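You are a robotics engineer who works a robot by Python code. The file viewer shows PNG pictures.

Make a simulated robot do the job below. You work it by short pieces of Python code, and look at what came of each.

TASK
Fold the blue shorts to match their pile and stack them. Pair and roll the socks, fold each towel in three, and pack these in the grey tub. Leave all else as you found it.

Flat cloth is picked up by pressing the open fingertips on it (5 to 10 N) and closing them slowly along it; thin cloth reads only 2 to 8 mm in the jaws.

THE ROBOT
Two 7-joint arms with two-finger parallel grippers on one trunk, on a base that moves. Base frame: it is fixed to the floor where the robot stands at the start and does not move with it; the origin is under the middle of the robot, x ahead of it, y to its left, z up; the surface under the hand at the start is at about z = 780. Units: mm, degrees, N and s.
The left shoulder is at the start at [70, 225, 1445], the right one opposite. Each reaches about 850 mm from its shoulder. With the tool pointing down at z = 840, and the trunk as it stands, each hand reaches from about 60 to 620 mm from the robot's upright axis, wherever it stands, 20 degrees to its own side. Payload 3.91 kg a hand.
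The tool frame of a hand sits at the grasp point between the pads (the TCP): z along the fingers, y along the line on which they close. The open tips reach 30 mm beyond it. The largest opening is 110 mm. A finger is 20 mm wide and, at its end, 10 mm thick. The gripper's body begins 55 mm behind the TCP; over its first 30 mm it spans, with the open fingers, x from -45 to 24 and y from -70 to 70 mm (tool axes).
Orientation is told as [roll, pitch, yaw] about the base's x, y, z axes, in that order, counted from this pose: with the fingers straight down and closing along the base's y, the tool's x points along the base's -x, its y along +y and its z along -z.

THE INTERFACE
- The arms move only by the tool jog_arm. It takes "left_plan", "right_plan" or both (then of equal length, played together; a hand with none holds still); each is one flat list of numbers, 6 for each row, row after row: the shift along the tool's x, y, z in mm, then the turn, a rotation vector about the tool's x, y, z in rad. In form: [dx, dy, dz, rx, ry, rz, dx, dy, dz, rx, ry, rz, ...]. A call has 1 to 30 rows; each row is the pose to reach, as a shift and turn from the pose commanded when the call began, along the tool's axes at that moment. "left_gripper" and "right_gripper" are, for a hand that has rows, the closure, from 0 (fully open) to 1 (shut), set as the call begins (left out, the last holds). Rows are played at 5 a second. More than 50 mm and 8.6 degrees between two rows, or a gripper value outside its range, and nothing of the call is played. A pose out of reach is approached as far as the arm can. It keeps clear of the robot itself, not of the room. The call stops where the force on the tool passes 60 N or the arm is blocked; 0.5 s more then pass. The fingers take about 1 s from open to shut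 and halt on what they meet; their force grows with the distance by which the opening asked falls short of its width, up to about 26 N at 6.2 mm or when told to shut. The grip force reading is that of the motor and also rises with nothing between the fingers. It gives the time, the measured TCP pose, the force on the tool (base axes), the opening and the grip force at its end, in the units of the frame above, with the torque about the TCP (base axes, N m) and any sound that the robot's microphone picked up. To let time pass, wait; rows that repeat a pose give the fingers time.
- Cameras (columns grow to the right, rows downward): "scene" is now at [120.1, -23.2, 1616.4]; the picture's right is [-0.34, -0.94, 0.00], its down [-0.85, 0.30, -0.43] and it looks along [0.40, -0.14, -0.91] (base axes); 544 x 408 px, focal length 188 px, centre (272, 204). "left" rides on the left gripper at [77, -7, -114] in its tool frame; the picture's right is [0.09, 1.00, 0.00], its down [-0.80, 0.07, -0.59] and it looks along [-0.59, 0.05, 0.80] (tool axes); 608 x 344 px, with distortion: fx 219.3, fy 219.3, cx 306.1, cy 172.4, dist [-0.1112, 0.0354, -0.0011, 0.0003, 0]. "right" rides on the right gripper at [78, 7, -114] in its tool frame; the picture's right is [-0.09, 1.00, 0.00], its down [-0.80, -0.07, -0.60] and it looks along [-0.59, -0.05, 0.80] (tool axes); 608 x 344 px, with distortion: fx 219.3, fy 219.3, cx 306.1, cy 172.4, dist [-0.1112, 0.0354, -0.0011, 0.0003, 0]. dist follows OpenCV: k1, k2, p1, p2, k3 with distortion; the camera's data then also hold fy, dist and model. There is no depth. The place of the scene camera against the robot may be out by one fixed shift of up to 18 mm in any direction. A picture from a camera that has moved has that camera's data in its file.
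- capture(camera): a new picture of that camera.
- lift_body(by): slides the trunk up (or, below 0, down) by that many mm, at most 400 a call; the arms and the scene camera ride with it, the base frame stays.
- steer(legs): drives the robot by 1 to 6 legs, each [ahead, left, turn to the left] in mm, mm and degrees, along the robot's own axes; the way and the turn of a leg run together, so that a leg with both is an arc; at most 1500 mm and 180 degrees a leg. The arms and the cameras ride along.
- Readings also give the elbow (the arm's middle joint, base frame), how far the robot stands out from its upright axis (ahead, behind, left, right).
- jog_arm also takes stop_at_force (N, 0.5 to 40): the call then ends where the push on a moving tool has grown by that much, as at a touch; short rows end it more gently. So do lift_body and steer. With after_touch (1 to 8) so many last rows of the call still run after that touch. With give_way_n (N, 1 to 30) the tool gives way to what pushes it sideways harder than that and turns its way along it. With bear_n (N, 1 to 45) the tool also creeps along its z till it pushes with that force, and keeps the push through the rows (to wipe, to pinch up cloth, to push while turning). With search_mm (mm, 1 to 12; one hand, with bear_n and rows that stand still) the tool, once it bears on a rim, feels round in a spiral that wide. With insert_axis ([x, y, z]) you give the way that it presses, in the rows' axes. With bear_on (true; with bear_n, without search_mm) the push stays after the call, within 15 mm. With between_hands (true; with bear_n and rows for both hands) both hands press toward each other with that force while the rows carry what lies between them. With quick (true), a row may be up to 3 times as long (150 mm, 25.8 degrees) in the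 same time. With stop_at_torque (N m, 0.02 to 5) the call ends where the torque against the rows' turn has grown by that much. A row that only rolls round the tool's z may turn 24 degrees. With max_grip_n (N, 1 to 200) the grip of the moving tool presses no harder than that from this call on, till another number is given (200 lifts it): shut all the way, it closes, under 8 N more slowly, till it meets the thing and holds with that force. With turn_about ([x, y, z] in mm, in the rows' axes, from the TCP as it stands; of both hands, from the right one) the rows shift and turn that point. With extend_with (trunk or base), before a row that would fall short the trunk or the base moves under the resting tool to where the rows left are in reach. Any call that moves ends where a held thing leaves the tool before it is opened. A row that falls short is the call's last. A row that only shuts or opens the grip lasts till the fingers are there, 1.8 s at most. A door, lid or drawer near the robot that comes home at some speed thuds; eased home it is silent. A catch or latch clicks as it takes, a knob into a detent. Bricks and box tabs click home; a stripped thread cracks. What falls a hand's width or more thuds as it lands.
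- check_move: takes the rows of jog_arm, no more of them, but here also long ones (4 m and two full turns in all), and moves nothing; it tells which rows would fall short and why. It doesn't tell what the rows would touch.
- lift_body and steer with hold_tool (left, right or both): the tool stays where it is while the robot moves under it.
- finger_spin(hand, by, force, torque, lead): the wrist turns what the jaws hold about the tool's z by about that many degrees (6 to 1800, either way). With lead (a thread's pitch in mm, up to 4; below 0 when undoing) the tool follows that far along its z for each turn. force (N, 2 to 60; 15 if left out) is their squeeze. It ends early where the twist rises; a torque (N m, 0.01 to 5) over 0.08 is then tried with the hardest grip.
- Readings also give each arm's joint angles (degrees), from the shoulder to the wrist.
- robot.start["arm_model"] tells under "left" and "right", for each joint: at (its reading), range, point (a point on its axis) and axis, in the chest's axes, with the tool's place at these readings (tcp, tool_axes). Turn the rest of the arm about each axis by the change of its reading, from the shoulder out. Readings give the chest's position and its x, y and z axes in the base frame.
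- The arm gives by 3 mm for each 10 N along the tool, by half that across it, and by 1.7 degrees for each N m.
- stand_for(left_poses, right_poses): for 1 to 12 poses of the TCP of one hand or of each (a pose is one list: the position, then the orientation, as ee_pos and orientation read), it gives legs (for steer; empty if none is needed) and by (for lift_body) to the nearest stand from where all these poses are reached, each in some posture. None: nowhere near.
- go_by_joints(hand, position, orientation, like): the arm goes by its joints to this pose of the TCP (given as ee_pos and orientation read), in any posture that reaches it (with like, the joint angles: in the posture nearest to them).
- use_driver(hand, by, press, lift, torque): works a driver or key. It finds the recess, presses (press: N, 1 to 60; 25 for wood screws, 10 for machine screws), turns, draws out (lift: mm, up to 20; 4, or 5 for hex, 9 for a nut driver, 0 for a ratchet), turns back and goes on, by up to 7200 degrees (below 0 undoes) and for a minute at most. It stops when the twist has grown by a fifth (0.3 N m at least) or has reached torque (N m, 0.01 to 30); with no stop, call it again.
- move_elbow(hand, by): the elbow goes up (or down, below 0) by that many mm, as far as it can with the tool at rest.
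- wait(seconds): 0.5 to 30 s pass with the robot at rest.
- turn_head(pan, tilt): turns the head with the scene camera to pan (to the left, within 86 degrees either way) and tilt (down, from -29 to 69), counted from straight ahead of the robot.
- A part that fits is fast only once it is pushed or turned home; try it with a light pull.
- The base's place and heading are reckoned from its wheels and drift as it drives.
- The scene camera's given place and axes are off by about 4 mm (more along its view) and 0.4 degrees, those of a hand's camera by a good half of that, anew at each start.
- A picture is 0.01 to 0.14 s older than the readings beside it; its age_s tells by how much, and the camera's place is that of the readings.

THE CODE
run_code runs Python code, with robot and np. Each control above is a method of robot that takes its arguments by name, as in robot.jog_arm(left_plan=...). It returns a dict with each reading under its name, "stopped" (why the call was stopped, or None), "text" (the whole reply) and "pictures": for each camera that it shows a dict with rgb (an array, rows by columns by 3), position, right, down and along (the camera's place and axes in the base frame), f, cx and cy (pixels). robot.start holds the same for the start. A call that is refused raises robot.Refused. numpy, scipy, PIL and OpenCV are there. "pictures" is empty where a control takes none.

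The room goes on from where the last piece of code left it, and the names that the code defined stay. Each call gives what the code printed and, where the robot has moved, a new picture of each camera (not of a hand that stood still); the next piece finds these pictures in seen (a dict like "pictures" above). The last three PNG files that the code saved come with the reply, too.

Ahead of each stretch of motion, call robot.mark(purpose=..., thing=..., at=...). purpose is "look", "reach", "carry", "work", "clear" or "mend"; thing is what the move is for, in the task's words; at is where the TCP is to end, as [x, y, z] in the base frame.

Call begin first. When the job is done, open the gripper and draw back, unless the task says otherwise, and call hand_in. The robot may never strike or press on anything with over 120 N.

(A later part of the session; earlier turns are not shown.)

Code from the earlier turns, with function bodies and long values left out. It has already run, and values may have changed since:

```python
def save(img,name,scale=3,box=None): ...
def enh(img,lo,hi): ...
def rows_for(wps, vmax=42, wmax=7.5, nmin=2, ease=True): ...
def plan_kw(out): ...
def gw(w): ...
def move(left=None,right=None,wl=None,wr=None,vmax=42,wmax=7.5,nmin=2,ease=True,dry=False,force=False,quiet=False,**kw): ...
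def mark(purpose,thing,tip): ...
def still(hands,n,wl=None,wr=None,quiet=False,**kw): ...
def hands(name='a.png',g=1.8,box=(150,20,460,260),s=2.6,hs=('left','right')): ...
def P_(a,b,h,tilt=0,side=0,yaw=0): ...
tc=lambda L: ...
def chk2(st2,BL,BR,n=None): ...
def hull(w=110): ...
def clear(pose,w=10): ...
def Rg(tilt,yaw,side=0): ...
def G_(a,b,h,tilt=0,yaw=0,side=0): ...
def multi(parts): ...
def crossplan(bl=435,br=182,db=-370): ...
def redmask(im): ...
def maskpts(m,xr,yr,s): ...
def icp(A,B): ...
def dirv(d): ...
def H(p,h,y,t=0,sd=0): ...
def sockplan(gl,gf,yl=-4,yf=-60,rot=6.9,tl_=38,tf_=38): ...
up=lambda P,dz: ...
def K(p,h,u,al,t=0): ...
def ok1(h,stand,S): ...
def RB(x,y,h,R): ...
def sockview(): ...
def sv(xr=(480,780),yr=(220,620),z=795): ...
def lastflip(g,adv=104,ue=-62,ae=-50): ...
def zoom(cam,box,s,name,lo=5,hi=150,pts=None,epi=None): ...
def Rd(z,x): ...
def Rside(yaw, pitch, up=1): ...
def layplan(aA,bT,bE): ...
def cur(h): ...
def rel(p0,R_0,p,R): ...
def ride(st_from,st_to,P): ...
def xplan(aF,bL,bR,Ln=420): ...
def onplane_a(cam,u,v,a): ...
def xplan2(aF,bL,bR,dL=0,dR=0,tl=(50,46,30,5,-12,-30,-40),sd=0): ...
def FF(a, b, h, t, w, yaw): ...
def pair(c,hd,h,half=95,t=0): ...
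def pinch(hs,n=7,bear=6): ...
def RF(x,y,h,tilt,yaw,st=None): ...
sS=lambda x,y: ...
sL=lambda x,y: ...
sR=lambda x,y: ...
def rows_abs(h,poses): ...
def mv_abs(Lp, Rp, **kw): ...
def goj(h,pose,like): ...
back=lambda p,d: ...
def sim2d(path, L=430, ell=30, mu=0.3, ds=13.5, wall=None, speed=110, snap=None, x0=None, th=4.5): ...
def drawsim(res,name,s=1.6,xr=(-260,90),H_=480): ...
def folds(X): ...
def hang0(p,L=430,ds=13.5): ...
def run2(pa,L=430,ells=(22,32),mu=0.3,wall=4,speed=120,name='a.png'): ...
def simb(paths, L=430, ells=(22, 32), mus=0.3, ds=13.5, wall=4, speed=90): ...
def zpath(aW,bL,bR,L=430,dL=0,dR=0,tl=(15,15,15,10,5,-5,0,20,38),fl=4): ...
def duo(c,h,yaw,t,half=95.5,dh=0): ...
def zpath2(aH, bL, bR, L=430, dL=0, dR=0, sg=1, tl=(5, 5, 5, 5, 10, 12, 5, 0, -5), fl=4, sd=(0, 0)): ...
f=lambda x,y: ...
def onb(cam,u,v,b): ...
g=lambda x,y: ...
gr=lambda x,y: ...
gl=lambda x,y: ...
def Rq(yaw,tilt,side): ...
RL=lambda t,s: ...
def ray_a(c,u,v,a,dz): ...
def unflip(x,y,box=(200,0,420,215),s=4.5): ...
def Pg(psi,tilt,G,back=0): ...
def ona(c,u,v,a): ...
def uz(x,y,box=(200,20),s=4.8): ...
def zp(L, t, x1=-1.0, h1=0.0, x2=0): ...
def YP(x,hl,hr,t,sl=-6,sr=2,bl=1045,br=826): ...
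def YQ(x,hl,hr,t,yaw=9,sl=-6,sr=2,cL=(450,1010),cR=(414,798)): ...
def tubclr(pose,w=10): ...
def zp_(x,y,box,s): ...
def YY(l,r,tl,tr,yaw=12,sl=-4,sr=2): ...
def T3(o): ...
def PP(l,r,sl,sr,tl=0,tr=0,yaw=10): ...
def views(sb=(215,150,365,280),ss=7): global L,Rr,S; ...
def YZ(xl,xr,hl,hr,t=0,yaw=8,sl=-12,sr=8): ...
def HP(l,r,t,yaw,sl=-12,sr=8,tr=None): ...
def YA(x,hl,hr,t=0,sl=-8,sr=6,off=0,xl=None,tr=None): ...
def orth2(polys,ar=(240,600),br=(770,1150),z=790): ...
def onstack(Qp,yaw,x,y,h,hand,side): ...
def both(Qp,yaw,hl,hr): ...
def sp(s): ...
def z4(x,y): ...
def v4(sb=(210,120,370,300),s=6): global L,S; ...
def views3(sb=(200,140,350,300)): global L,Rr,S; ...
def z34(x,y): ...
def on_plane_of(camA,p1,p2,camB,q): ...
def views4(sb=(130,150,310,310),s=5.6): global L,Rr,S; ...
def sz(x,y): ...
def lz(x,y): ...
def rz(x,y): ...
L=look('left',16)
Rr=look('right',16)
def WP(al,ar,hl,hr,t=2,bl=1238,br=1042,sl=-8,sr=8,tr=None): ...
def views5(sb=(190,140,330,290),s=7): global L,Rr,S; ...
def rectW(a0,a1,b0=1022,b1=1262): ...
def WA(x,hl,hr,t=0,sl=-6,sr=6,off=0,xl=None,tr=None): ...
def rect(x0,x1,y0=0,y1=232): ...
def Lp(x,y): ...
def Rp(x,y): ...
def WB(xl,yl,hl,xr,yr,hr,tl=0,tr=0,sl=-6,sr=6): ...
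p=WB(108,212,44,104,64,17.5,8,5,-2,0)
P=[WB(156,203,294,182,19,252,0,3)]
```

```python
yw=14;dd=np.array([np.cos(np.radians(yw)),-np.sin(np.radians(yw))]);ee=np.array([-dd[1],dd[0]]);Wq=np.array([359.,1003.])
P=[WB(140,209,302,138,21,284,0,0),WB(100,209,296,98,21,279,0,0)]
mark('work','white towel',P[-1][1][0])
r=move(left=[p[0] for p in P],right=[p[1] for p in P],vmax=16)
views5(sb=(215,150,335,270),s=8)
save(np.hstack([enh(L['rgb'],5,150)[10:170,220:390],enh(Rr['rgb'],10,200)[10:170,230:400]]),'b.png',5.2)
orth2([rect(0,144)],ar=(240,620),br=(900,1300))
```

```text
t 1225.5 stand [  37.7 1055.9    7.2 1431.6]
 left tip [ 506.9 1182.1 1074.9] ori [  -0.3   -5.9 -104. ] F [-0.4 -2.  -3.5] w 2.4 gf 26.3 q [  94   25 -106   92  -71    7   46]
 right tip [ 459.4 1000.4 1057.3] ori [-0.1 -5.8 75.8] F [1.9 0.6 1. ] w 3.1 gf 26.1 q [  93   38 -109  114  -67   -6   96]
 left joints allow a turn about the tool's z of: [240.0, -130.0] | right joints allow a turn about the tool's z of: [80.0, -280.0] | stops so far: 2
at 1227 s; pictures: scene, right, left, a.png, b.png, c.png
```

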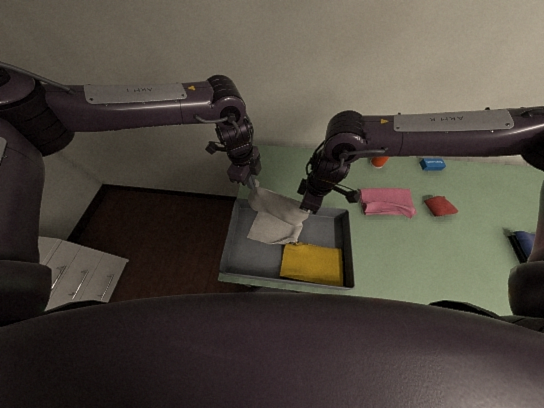

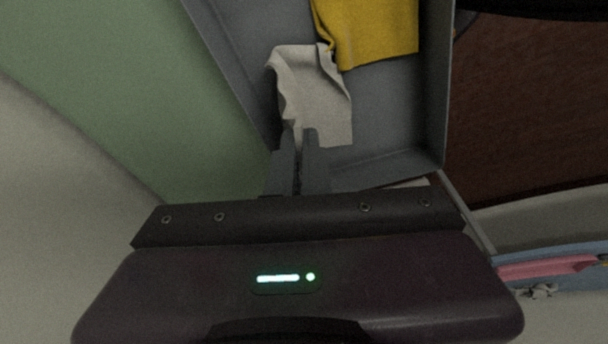

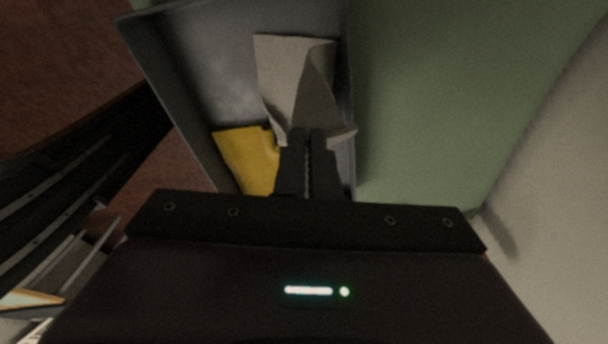

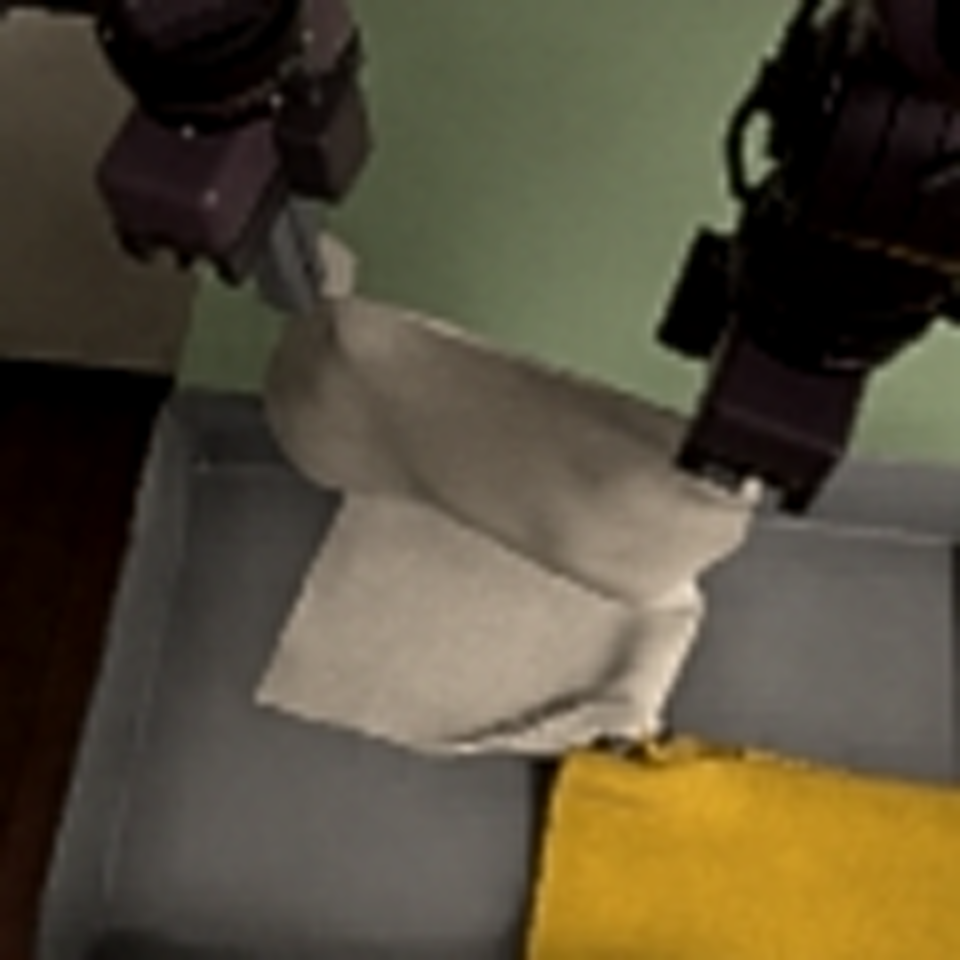

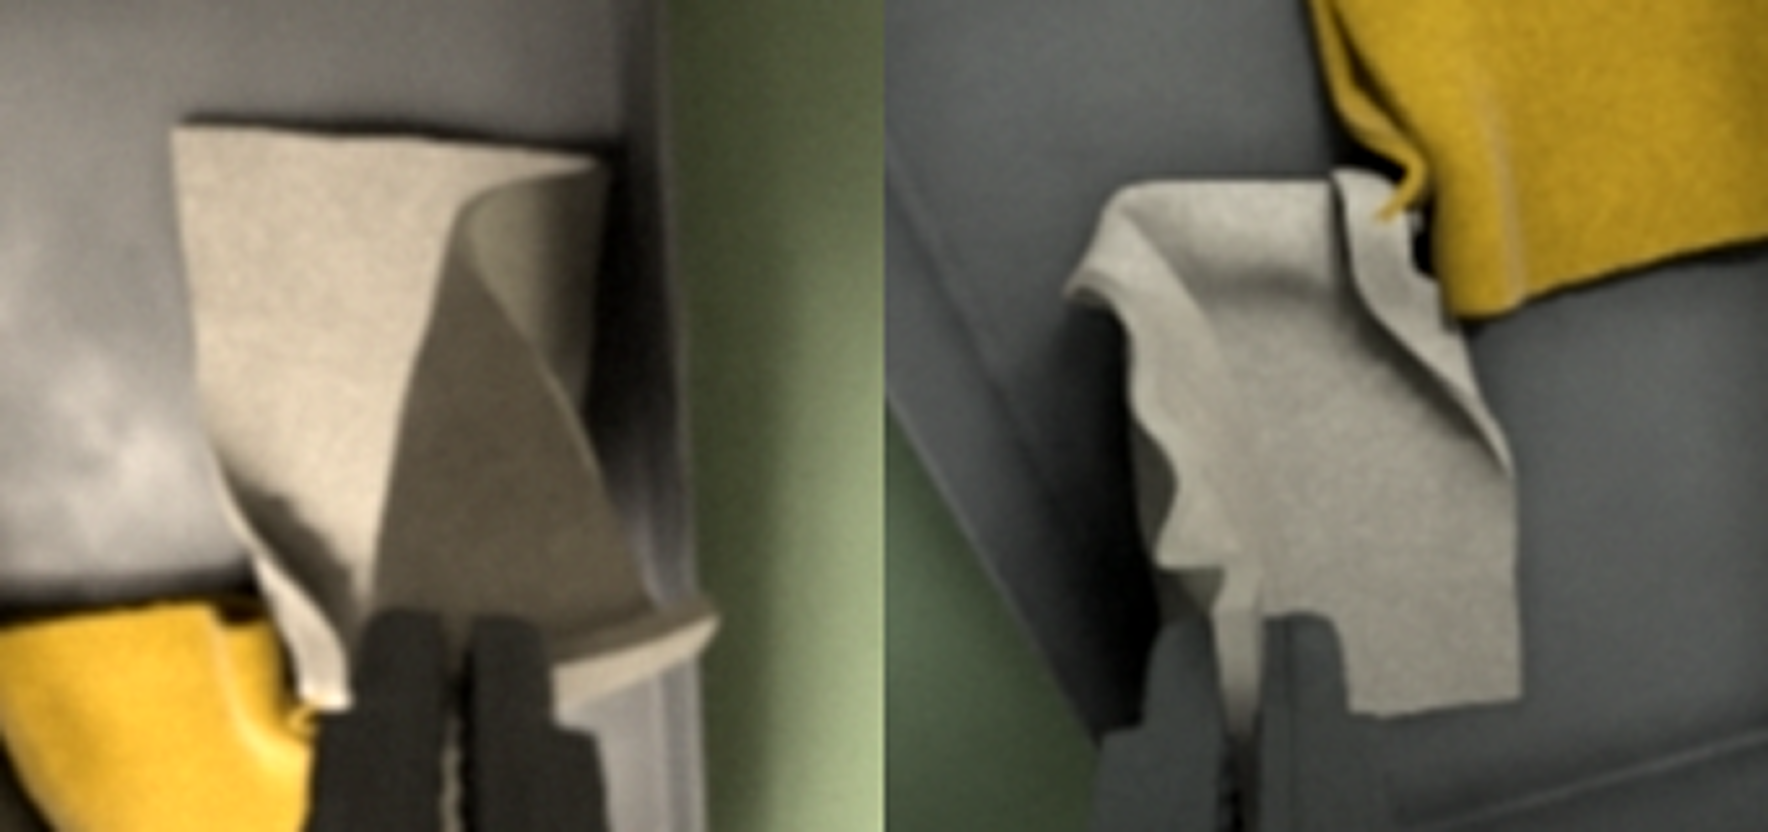

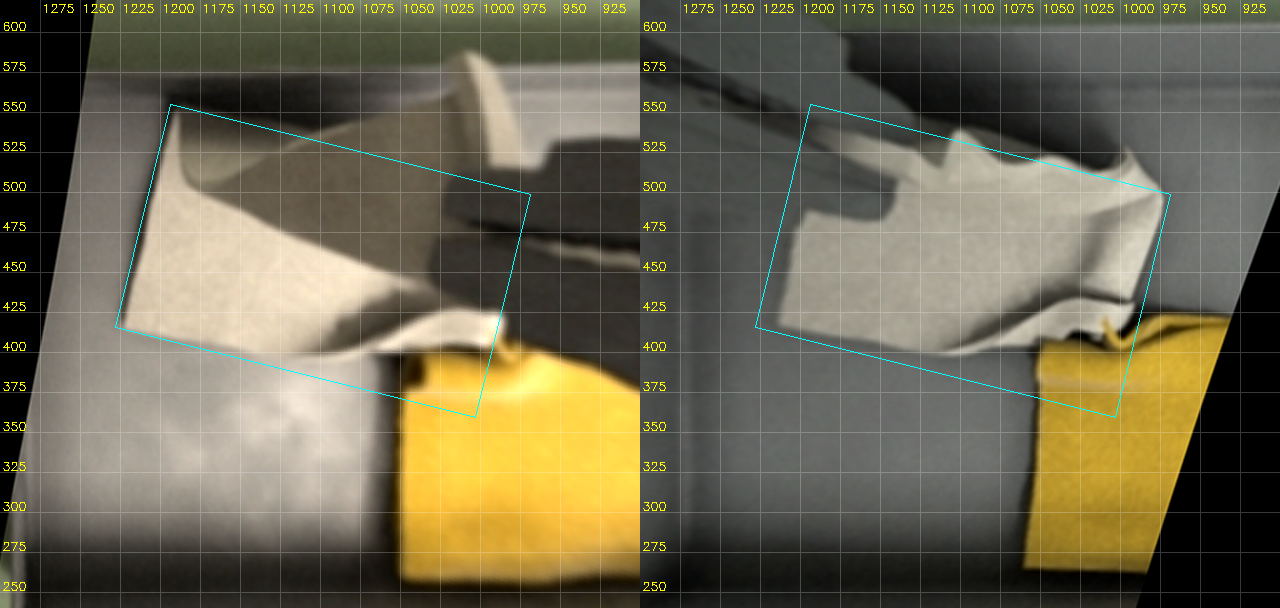

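```python
P=[WB(50,206,286,50,18,280,-4,-4),WB(0,205,264,0,17,258,-8,-8)]
mark('work','white towel',P[-1][1][0])
r=move(left=[p[0] for p in P],right=[p[1] for p in P],vmax=16)
views5(sb=(215,170,335,290),s=8)
save(np.hstack([enh(L['rgb'],5,150)[10:170,250:420],enh(Rr['rgb'],10,200)[10:170,190:360]]),'b.png',5.2)
orth2([rect(0,144)],ar=(240,620),br=(900,1300))
```

```text
t 1229.0 stand [  37.7 1055.9    7.2 1433.7]
 left tip [ 407.8 1202.3 1043. ] ori [  -7.9   -6.  -103. ] F [ 0.5  0.  -2.7] w 2.2 gf 26.0 q [  92   31 -112  107  -69    6   54]
 right tip [ 362.8 1019.8 1037. ] ori [ 7.9 -6.1 75.2] F [ 4.   0.7 -1.3] w 3.1 gf 25.8 q [  86   38 -109  123  -65   -8  104]
 left joints allow a turn about the tool's z of: [240.0, -120.0] | right joints allow a turn about the tool's z of: [70.0, -290.0] | stops so far: 2
at 1229 s; pictures: scene, right, left, a.png, b.png, c.png
```

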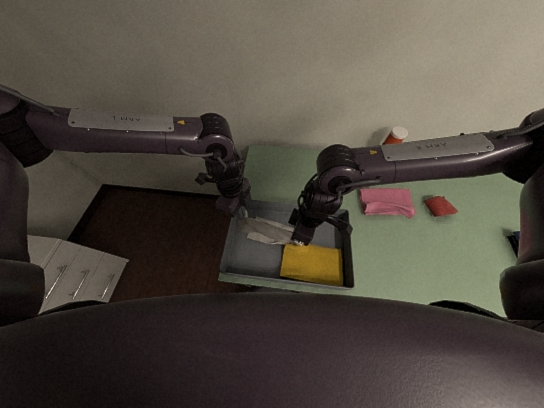

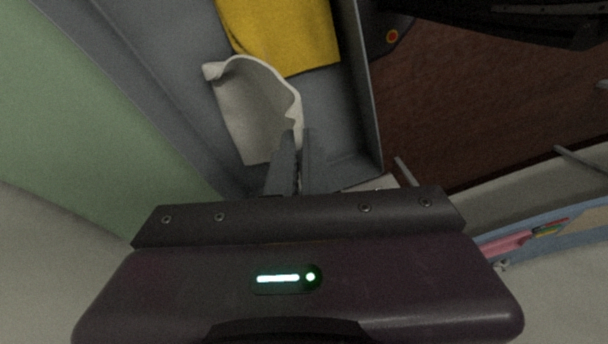

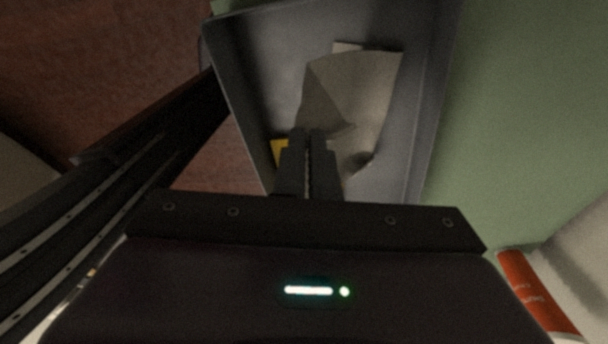

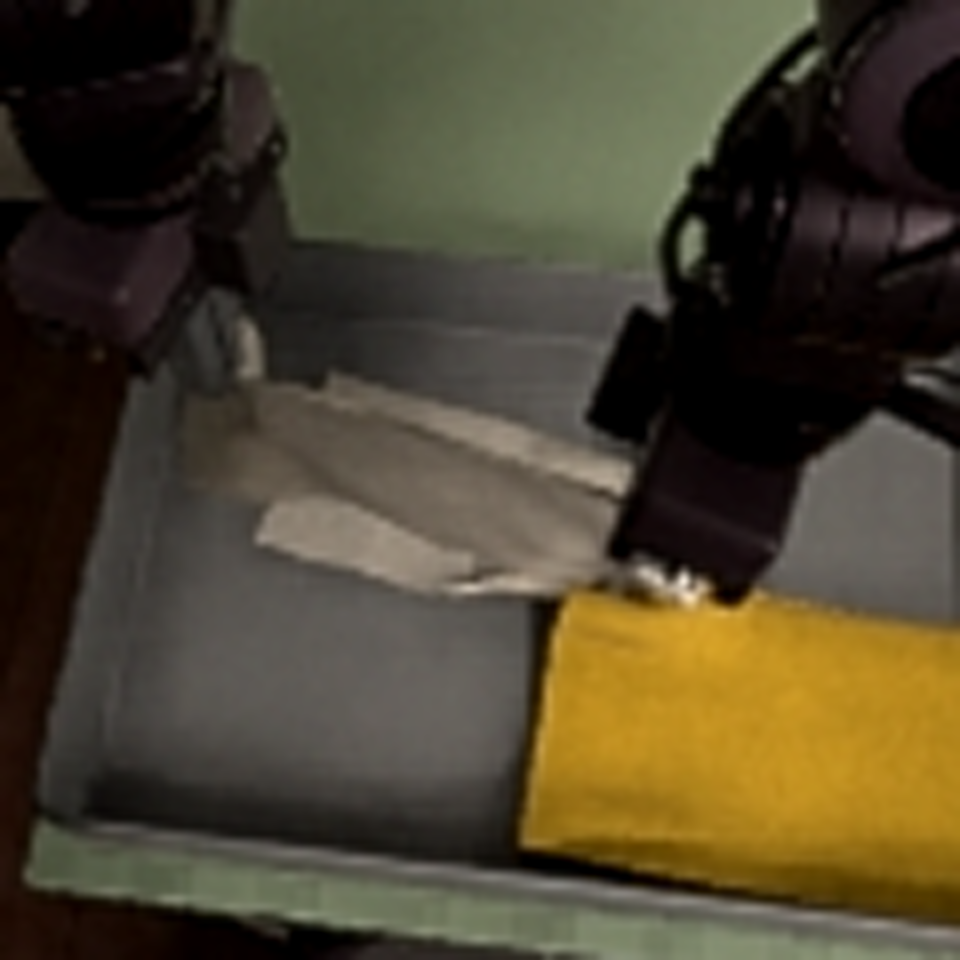

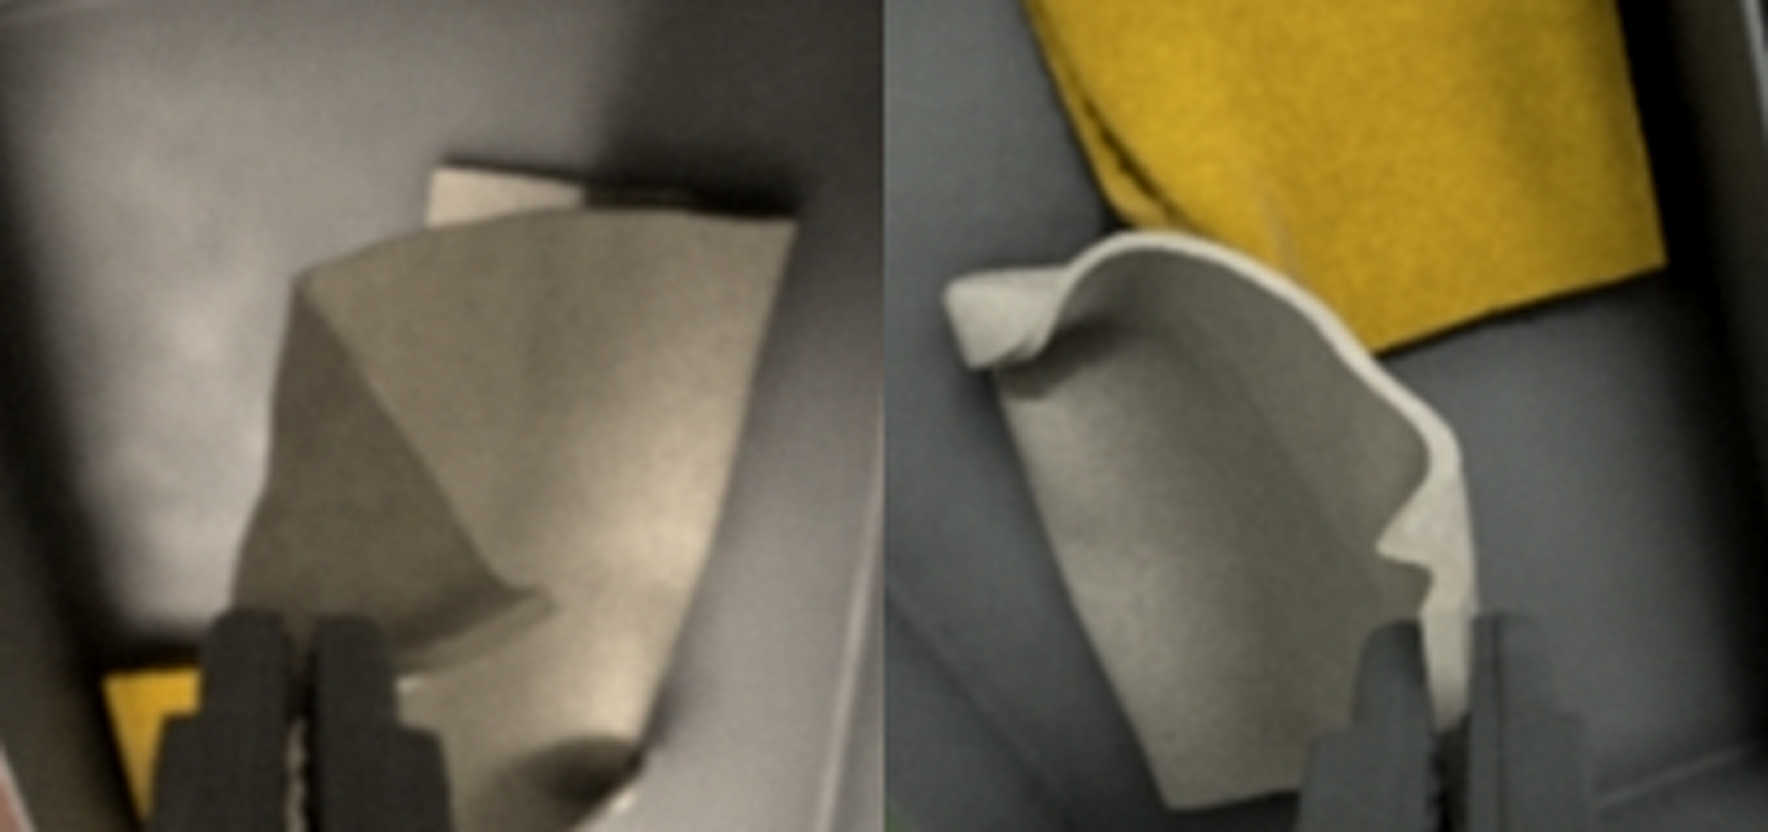

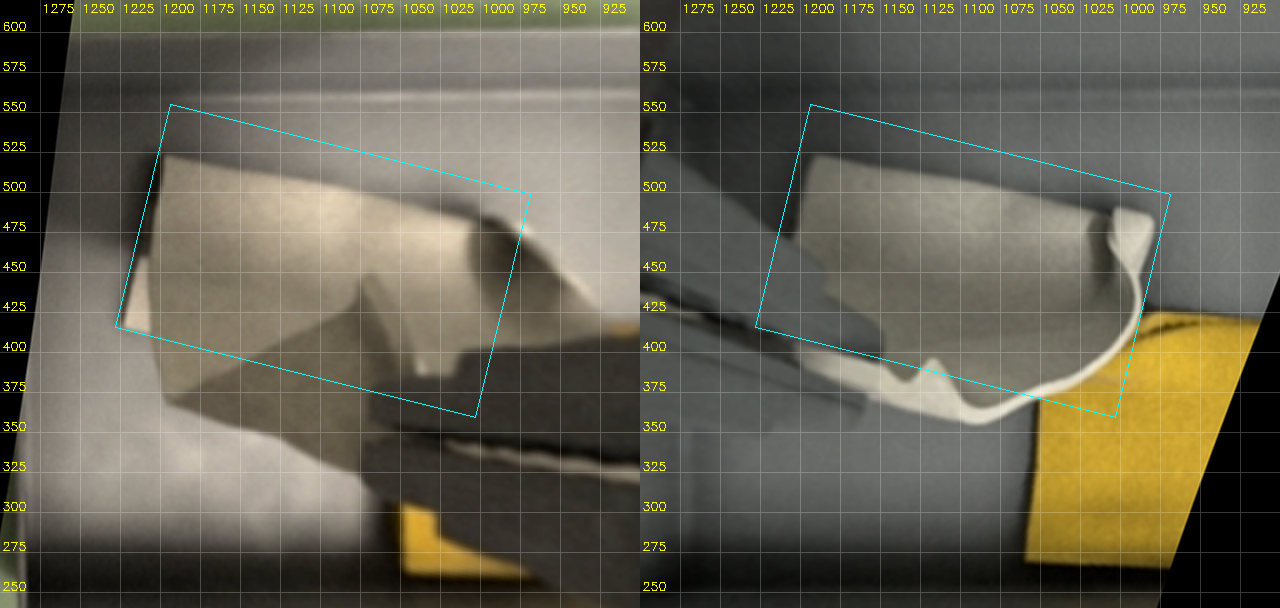

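```python
zoom(Rr,(195,45,265,105),14,'a.png',10,190)
zoom(L,(325,130,395,195),13,'b.png',5,130)
```

```text
at 1229 s; pictures: a.png, b.png
```

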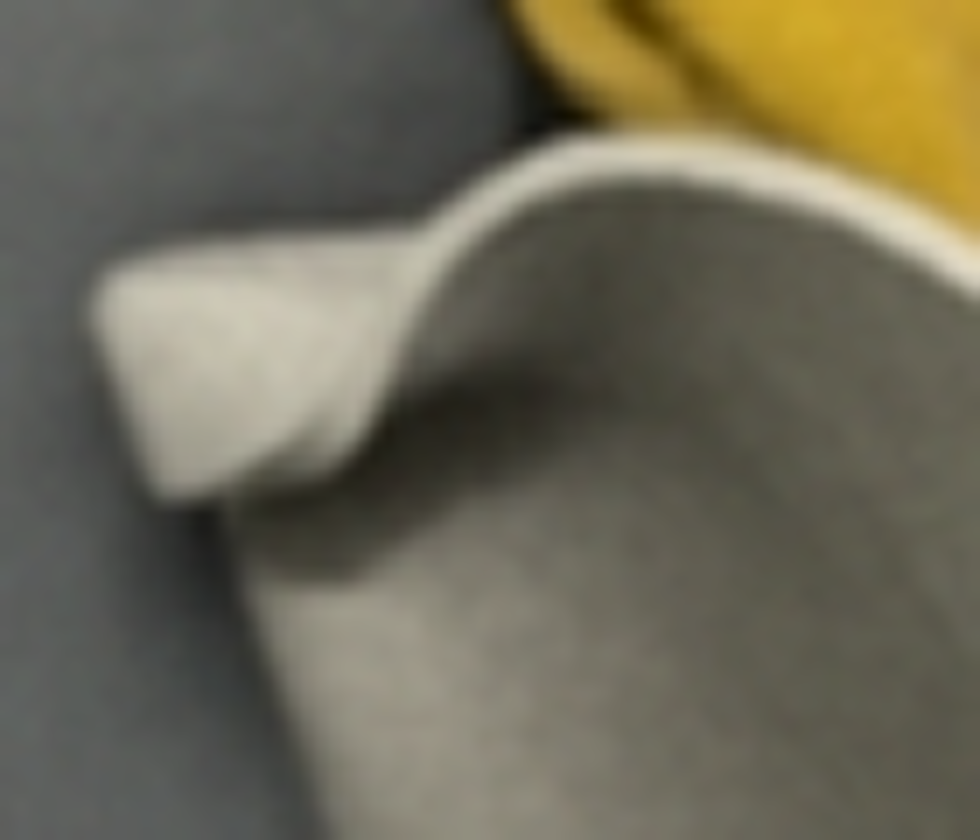

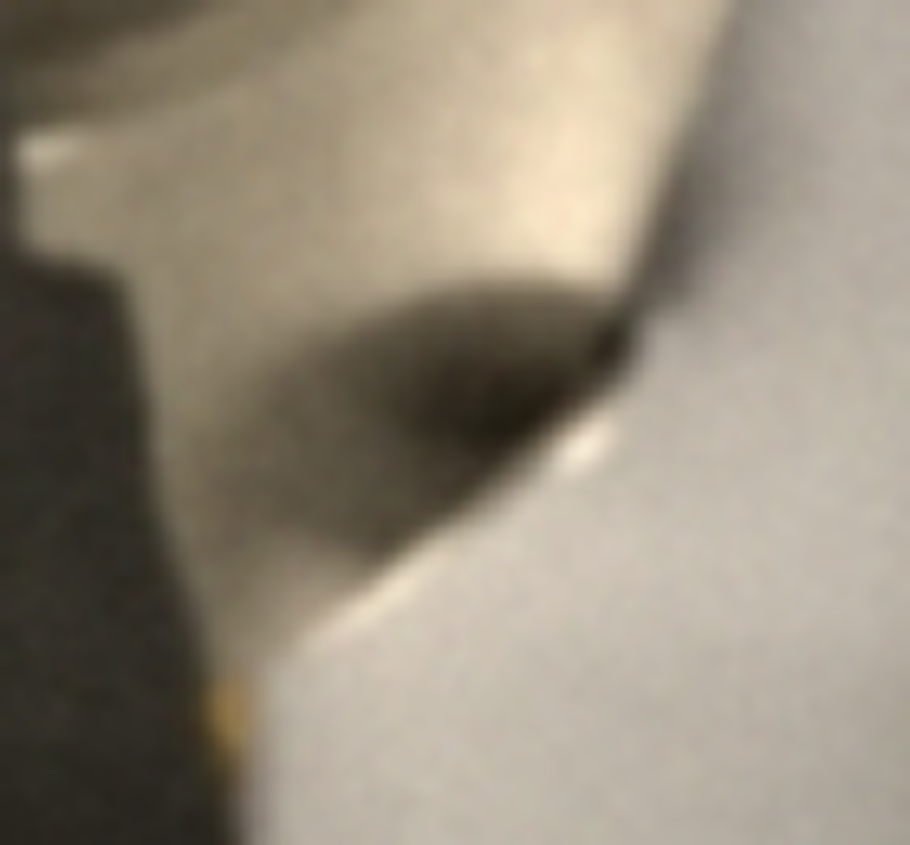

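```python
P=[WB(90,207,296,90,19,290,0,0),WB(160,208,296,160,20,290,0,0)]
mark('work','white towel',P[-1][1][0])
r=move(left=[p[0] for p in P],right=[p[1] for p in P],vmax=22)
views5(sb=(215,150,335,270),s=8)
save(np.hstack([enh(L['rgb'],5,150)[10:170,200:370],enh(Rr['rgb'],10,200)[10:170,250:420]]),'b.png',5.2)
orth2([rect(0,144)],ar=(240,620),br=(900,1300))
```

```text
t 1231.7 stand [  37.7 1055.9    7.2 1427.5]
 left tip [ 565.1 1164.7 1075.4] ori [  -0.2   -5.8 -104.1] F [-0.9  0.7 -2.9] w 2.4 gf 25.9 q [  96   15 -111   76  -68   15   41]
 right tip [ 519.1  982.8 1069.5] ori [ 0.1 -6.  75.9] F [0.4 0.3 0. ] w 3.1 gf 26.4 q [  95   39 -108  105  -68    0   86]
 left joints allow a turn about the tool's z of: [230.0, -140.0] | right joints allow a turn about the tool's z of: [90.0, -270.0] | stops so far: 2
at 1233 s; pictures: scene, right, left, a.png, b.png, c.png
```

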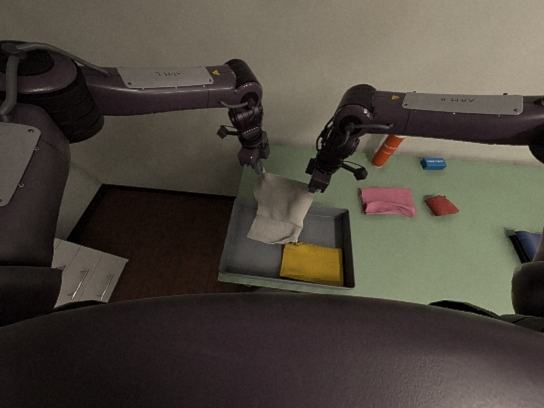

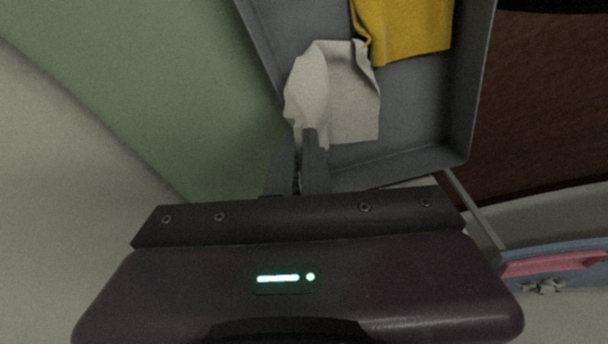

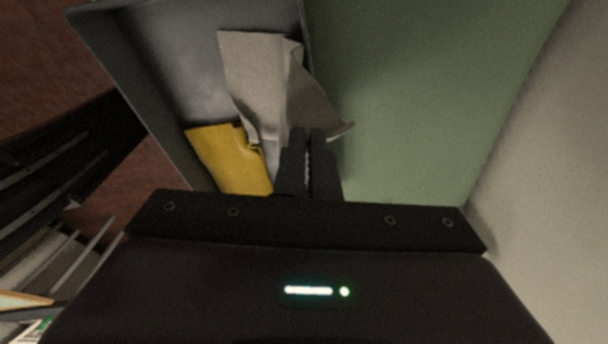

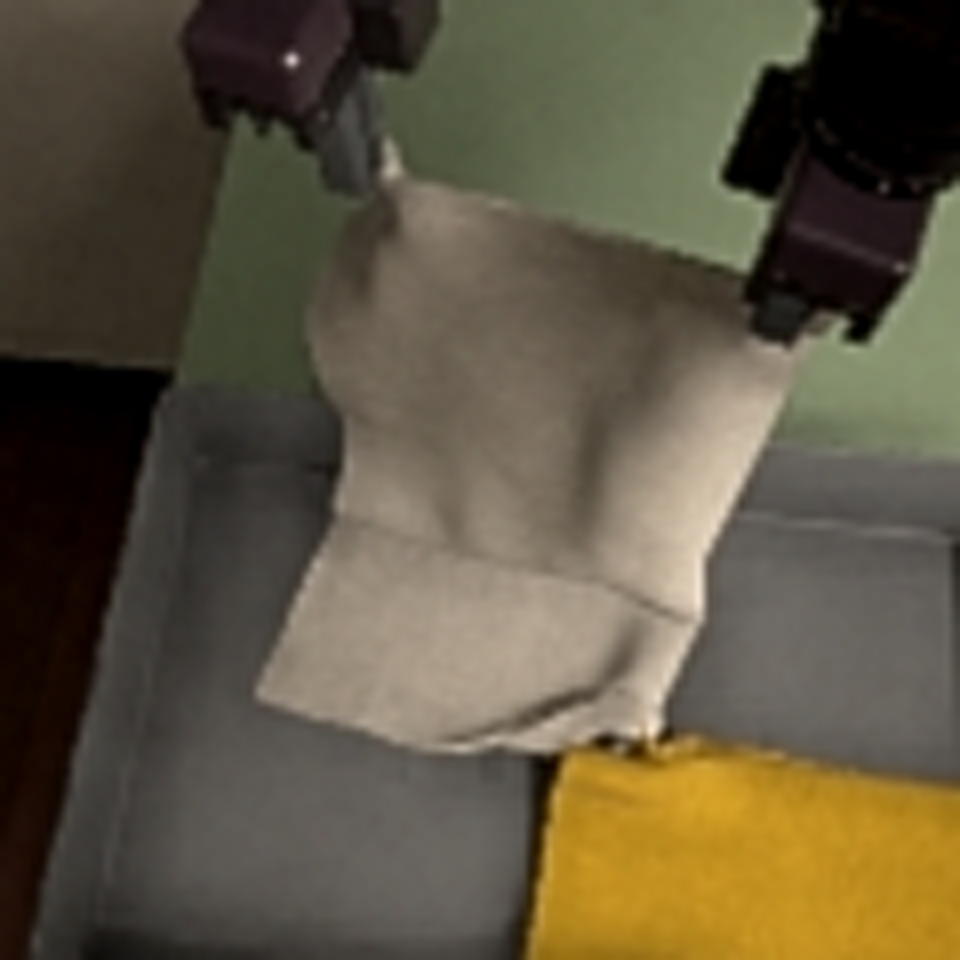

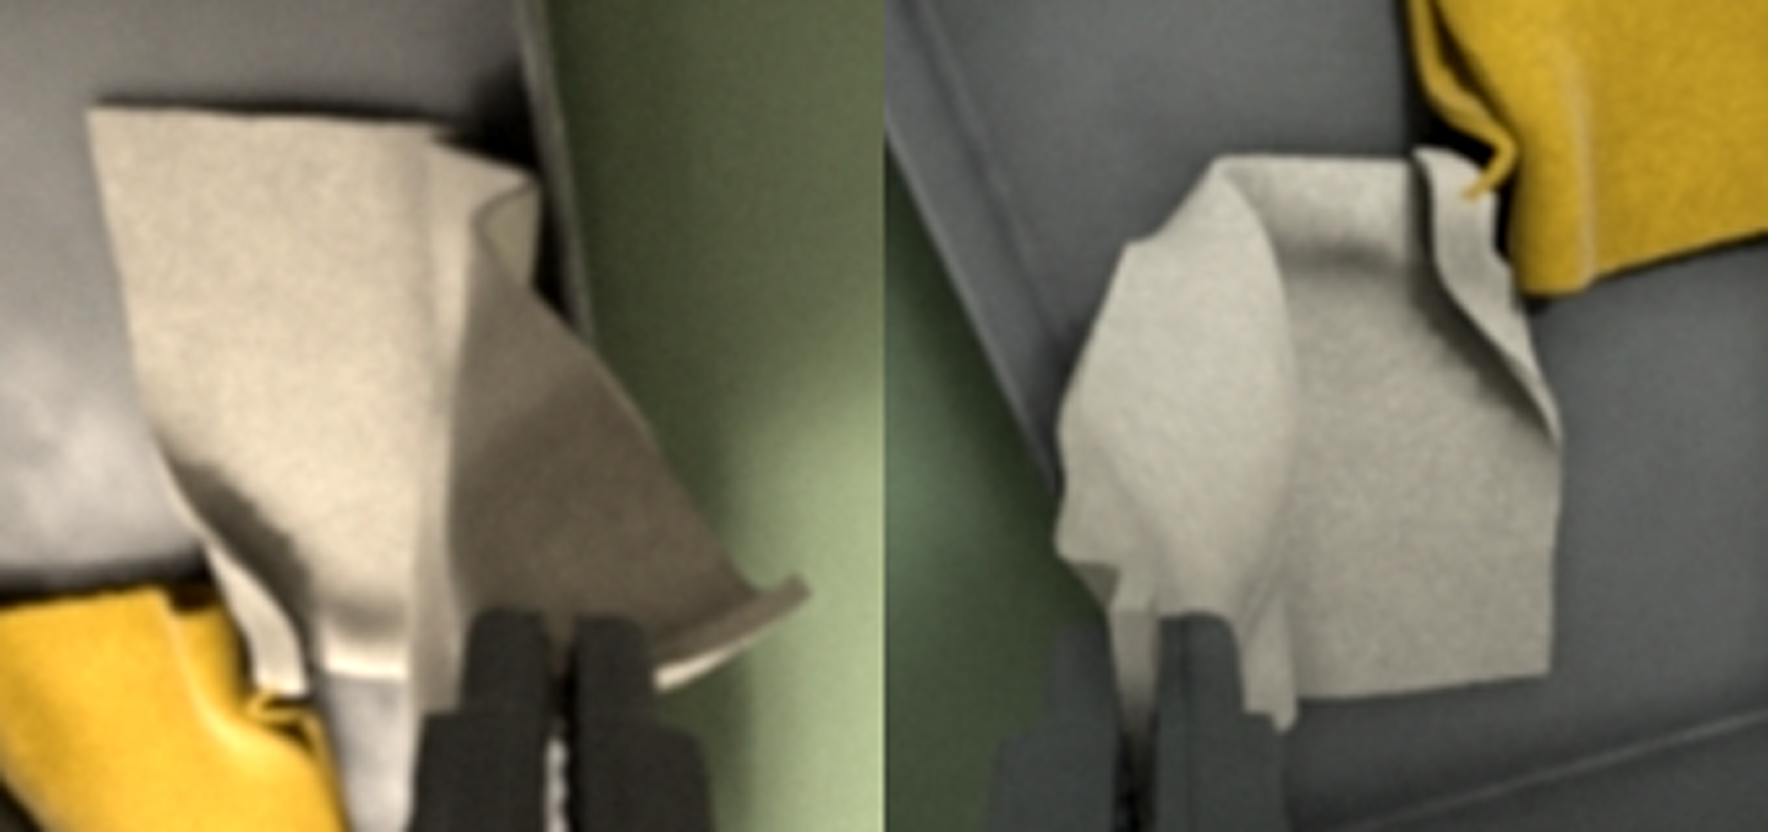

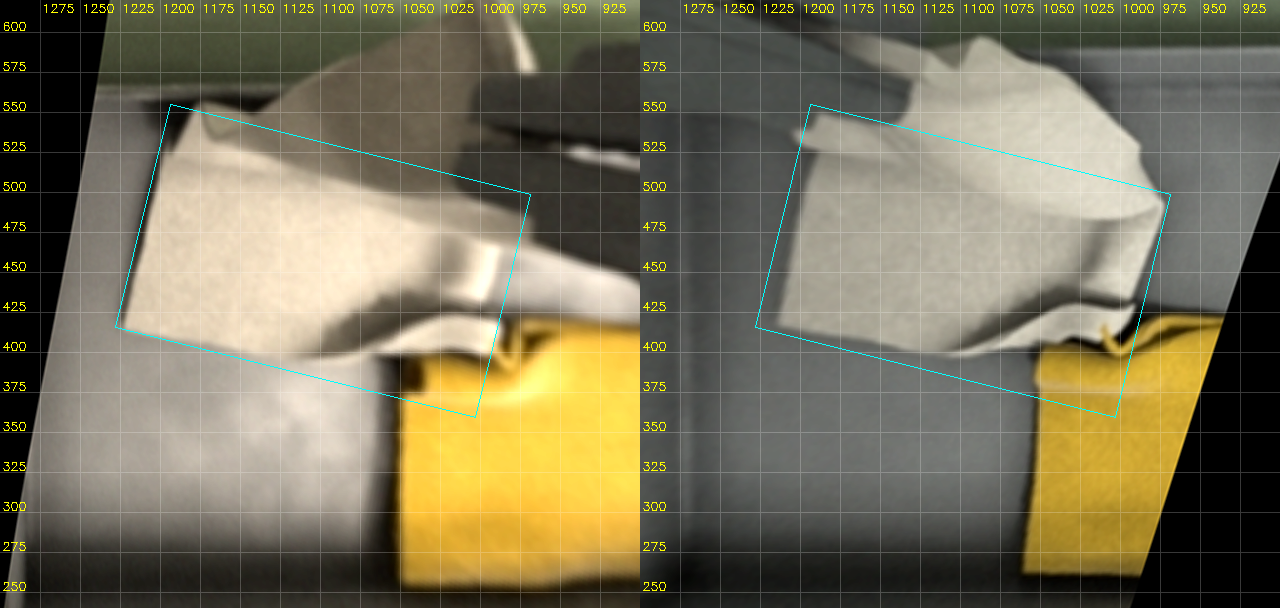

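```python
P=[WB(150,208,283,150,20,280,0,0),WB(105,208,262,105,20,264,0,0),WB(52,208,216,52,20,218,0,0)]
mark('work','white towel',P[-1][1][0])
r=move(left=[p[0] for p in P],right=[p[1] for p in P],vmax=15)
views5(sb=(215,170,335,290),s=8)
save(np.hstack([enh(L['rgb'],5,130)[10:180,240:410],enh(Rr['rgb'],10,200)[10:180,200:370]]),'b.png',5.2)
orth2([rect(0,144)],ar=(240,620),br=(900,1300))
```

```text
t 1235.5 stand [  37.7 1055.9    7.2 1432. ]
 left tip [ 459.6 1192.1  993.9] ori [   0.    -6.3 -104.1] F [-0.2 -3.8 -2.1] w 2.4 gf 26.4 q [  87   28 -114   98  -60   -2   47]
 right tip [ 414.  1010.4  996.9] ori [ 0.1 -6.  75.8] F [3.2 1.3 0.7] w 3.1 gf 26.2 q [  84   36 -112  115  -62  -16   97]
 left joints allow a turn about the tool's z of: [230.0, -130.0] | right joints allow a turn about the tool's z of: [80.0, -280.0] | stops so far: 2
at 1236 s; pictures: scene, right, left, a.png, b.png, c.png
```

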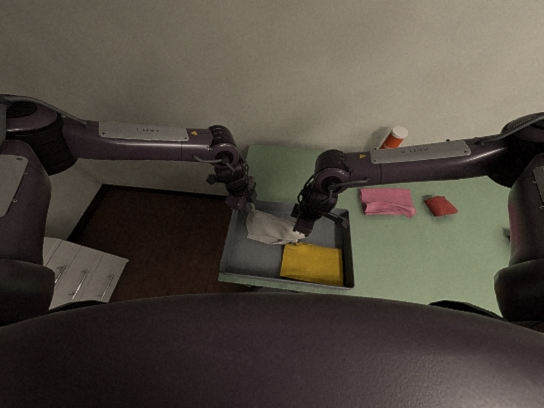

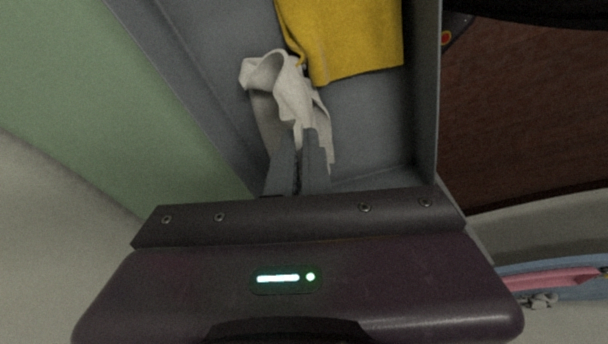

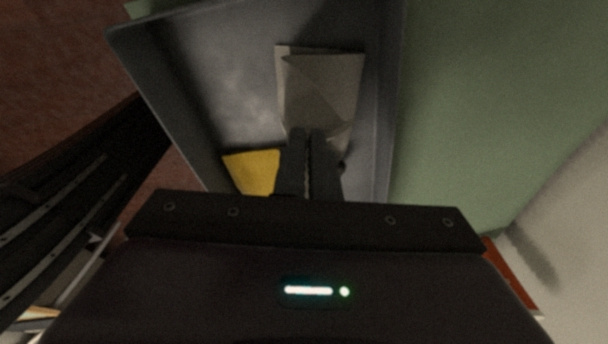

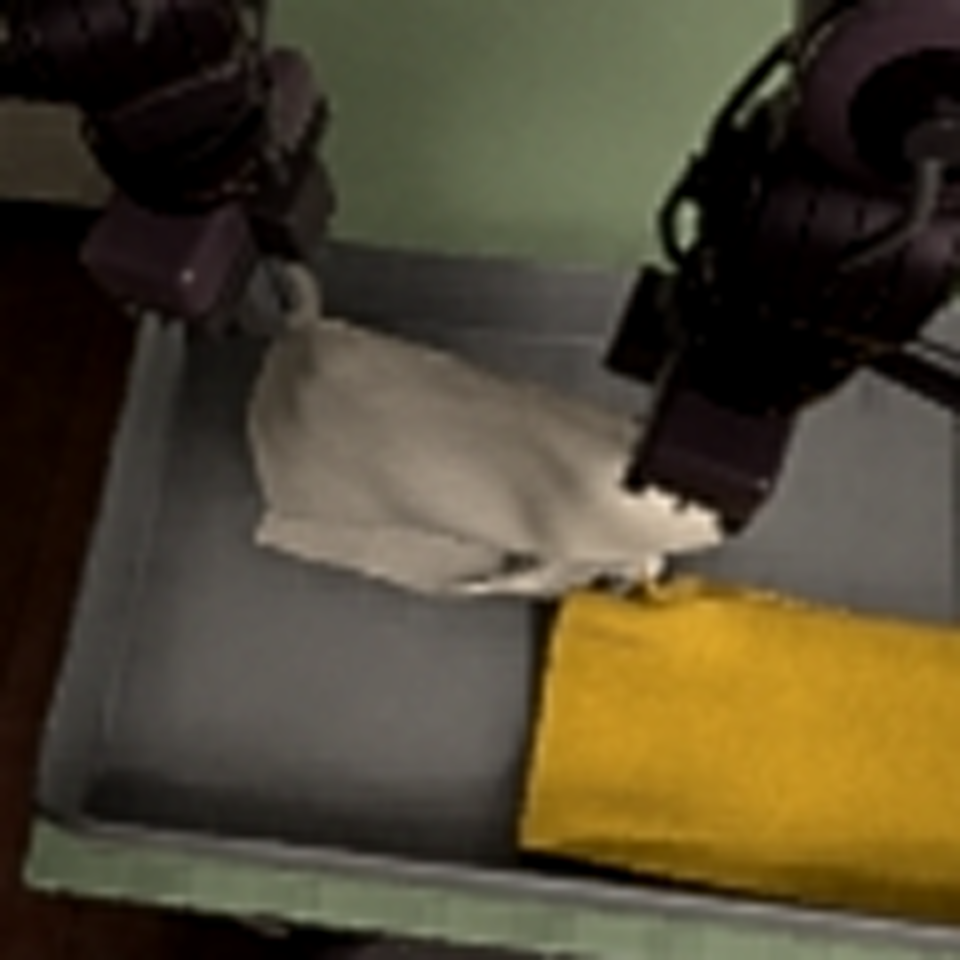

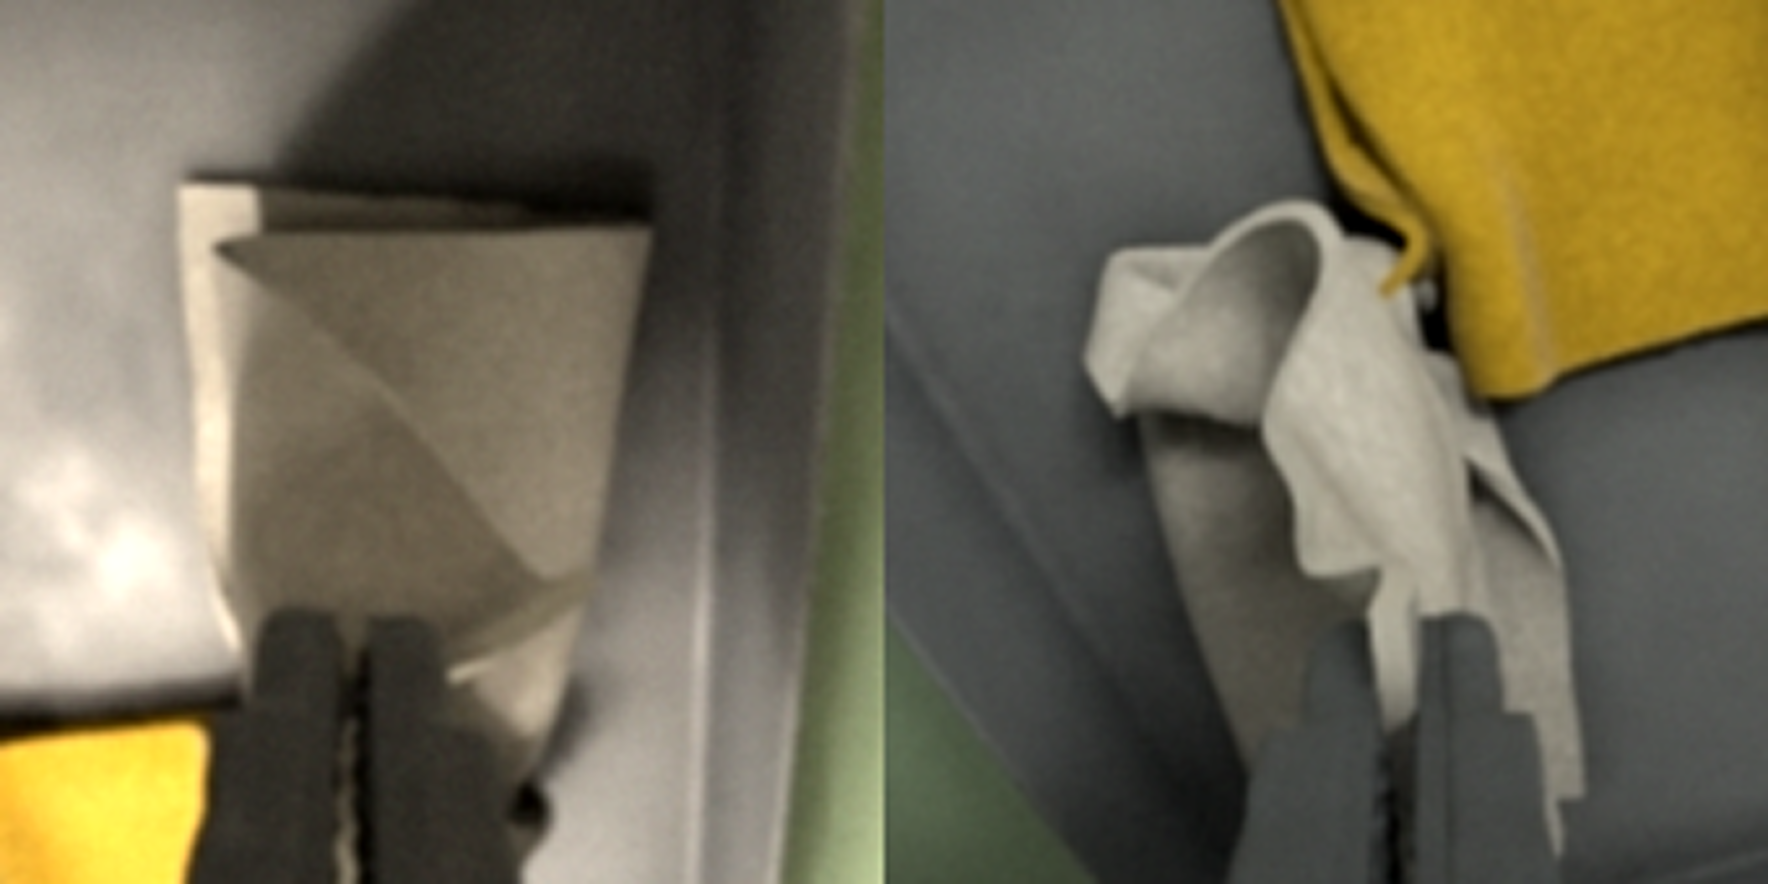

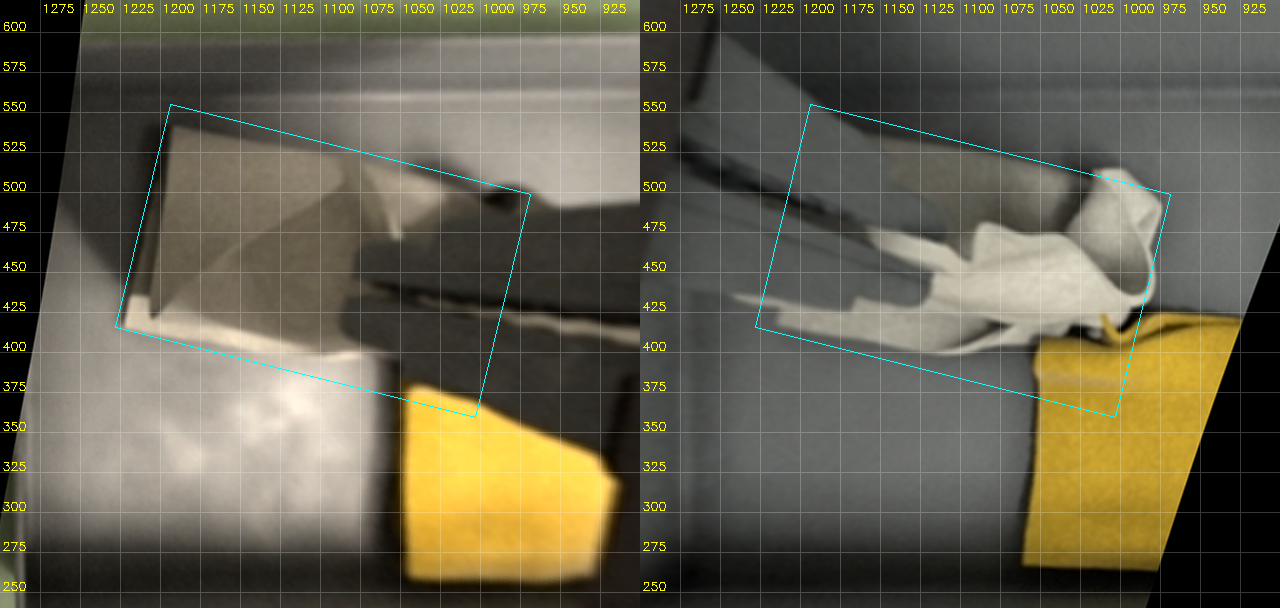

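```python
P=[WB(-14,206,172,-18,18,178,-5,-5)]
mark('work','white towel',P[-1][1][0])
r=move(left=[p[0] for p in P],right=[p[1] for p in P],vmax=15)
views5(sb=(215,170,335,290),s=8)
save(np.hstack([enh(L['rgb'],5,130)[20:210,270:460],enh(Rr['rgb'],10,200)[20:210,150:340]]),'b.png',4.7)
orth2([rect(0,144)],ar=(240,620),br=(900,1300))
```

```text
t 1238.0 stand [  37.7 1055.9    7.2 1430.4]
 left tip [ 395.1 1206.5  950.9] ori [  -4.5   -5.8 -103.5] F [ 0.3 -1.3 -2.6] w 2.4 gf 25.7 q [  83   30 -119  102  -58   -5   49]
 right tip [ 345.8 1024.6  956.7] ori [ 4.6 -6.  75.5] F [ 4.7 -0.7 -0.8] w 3.1 gf 26.8 q [  77   32 -116  117  -57  -21  100]
 left joints allow a turn about the tool's z of: [230.0, -130.0] | right joints allow a turn about the tool's z of: [80.0, -280.0] | stops so far: 2
at 1238 s; pictures: scene, right, left, a.png, b.png, c.png
```

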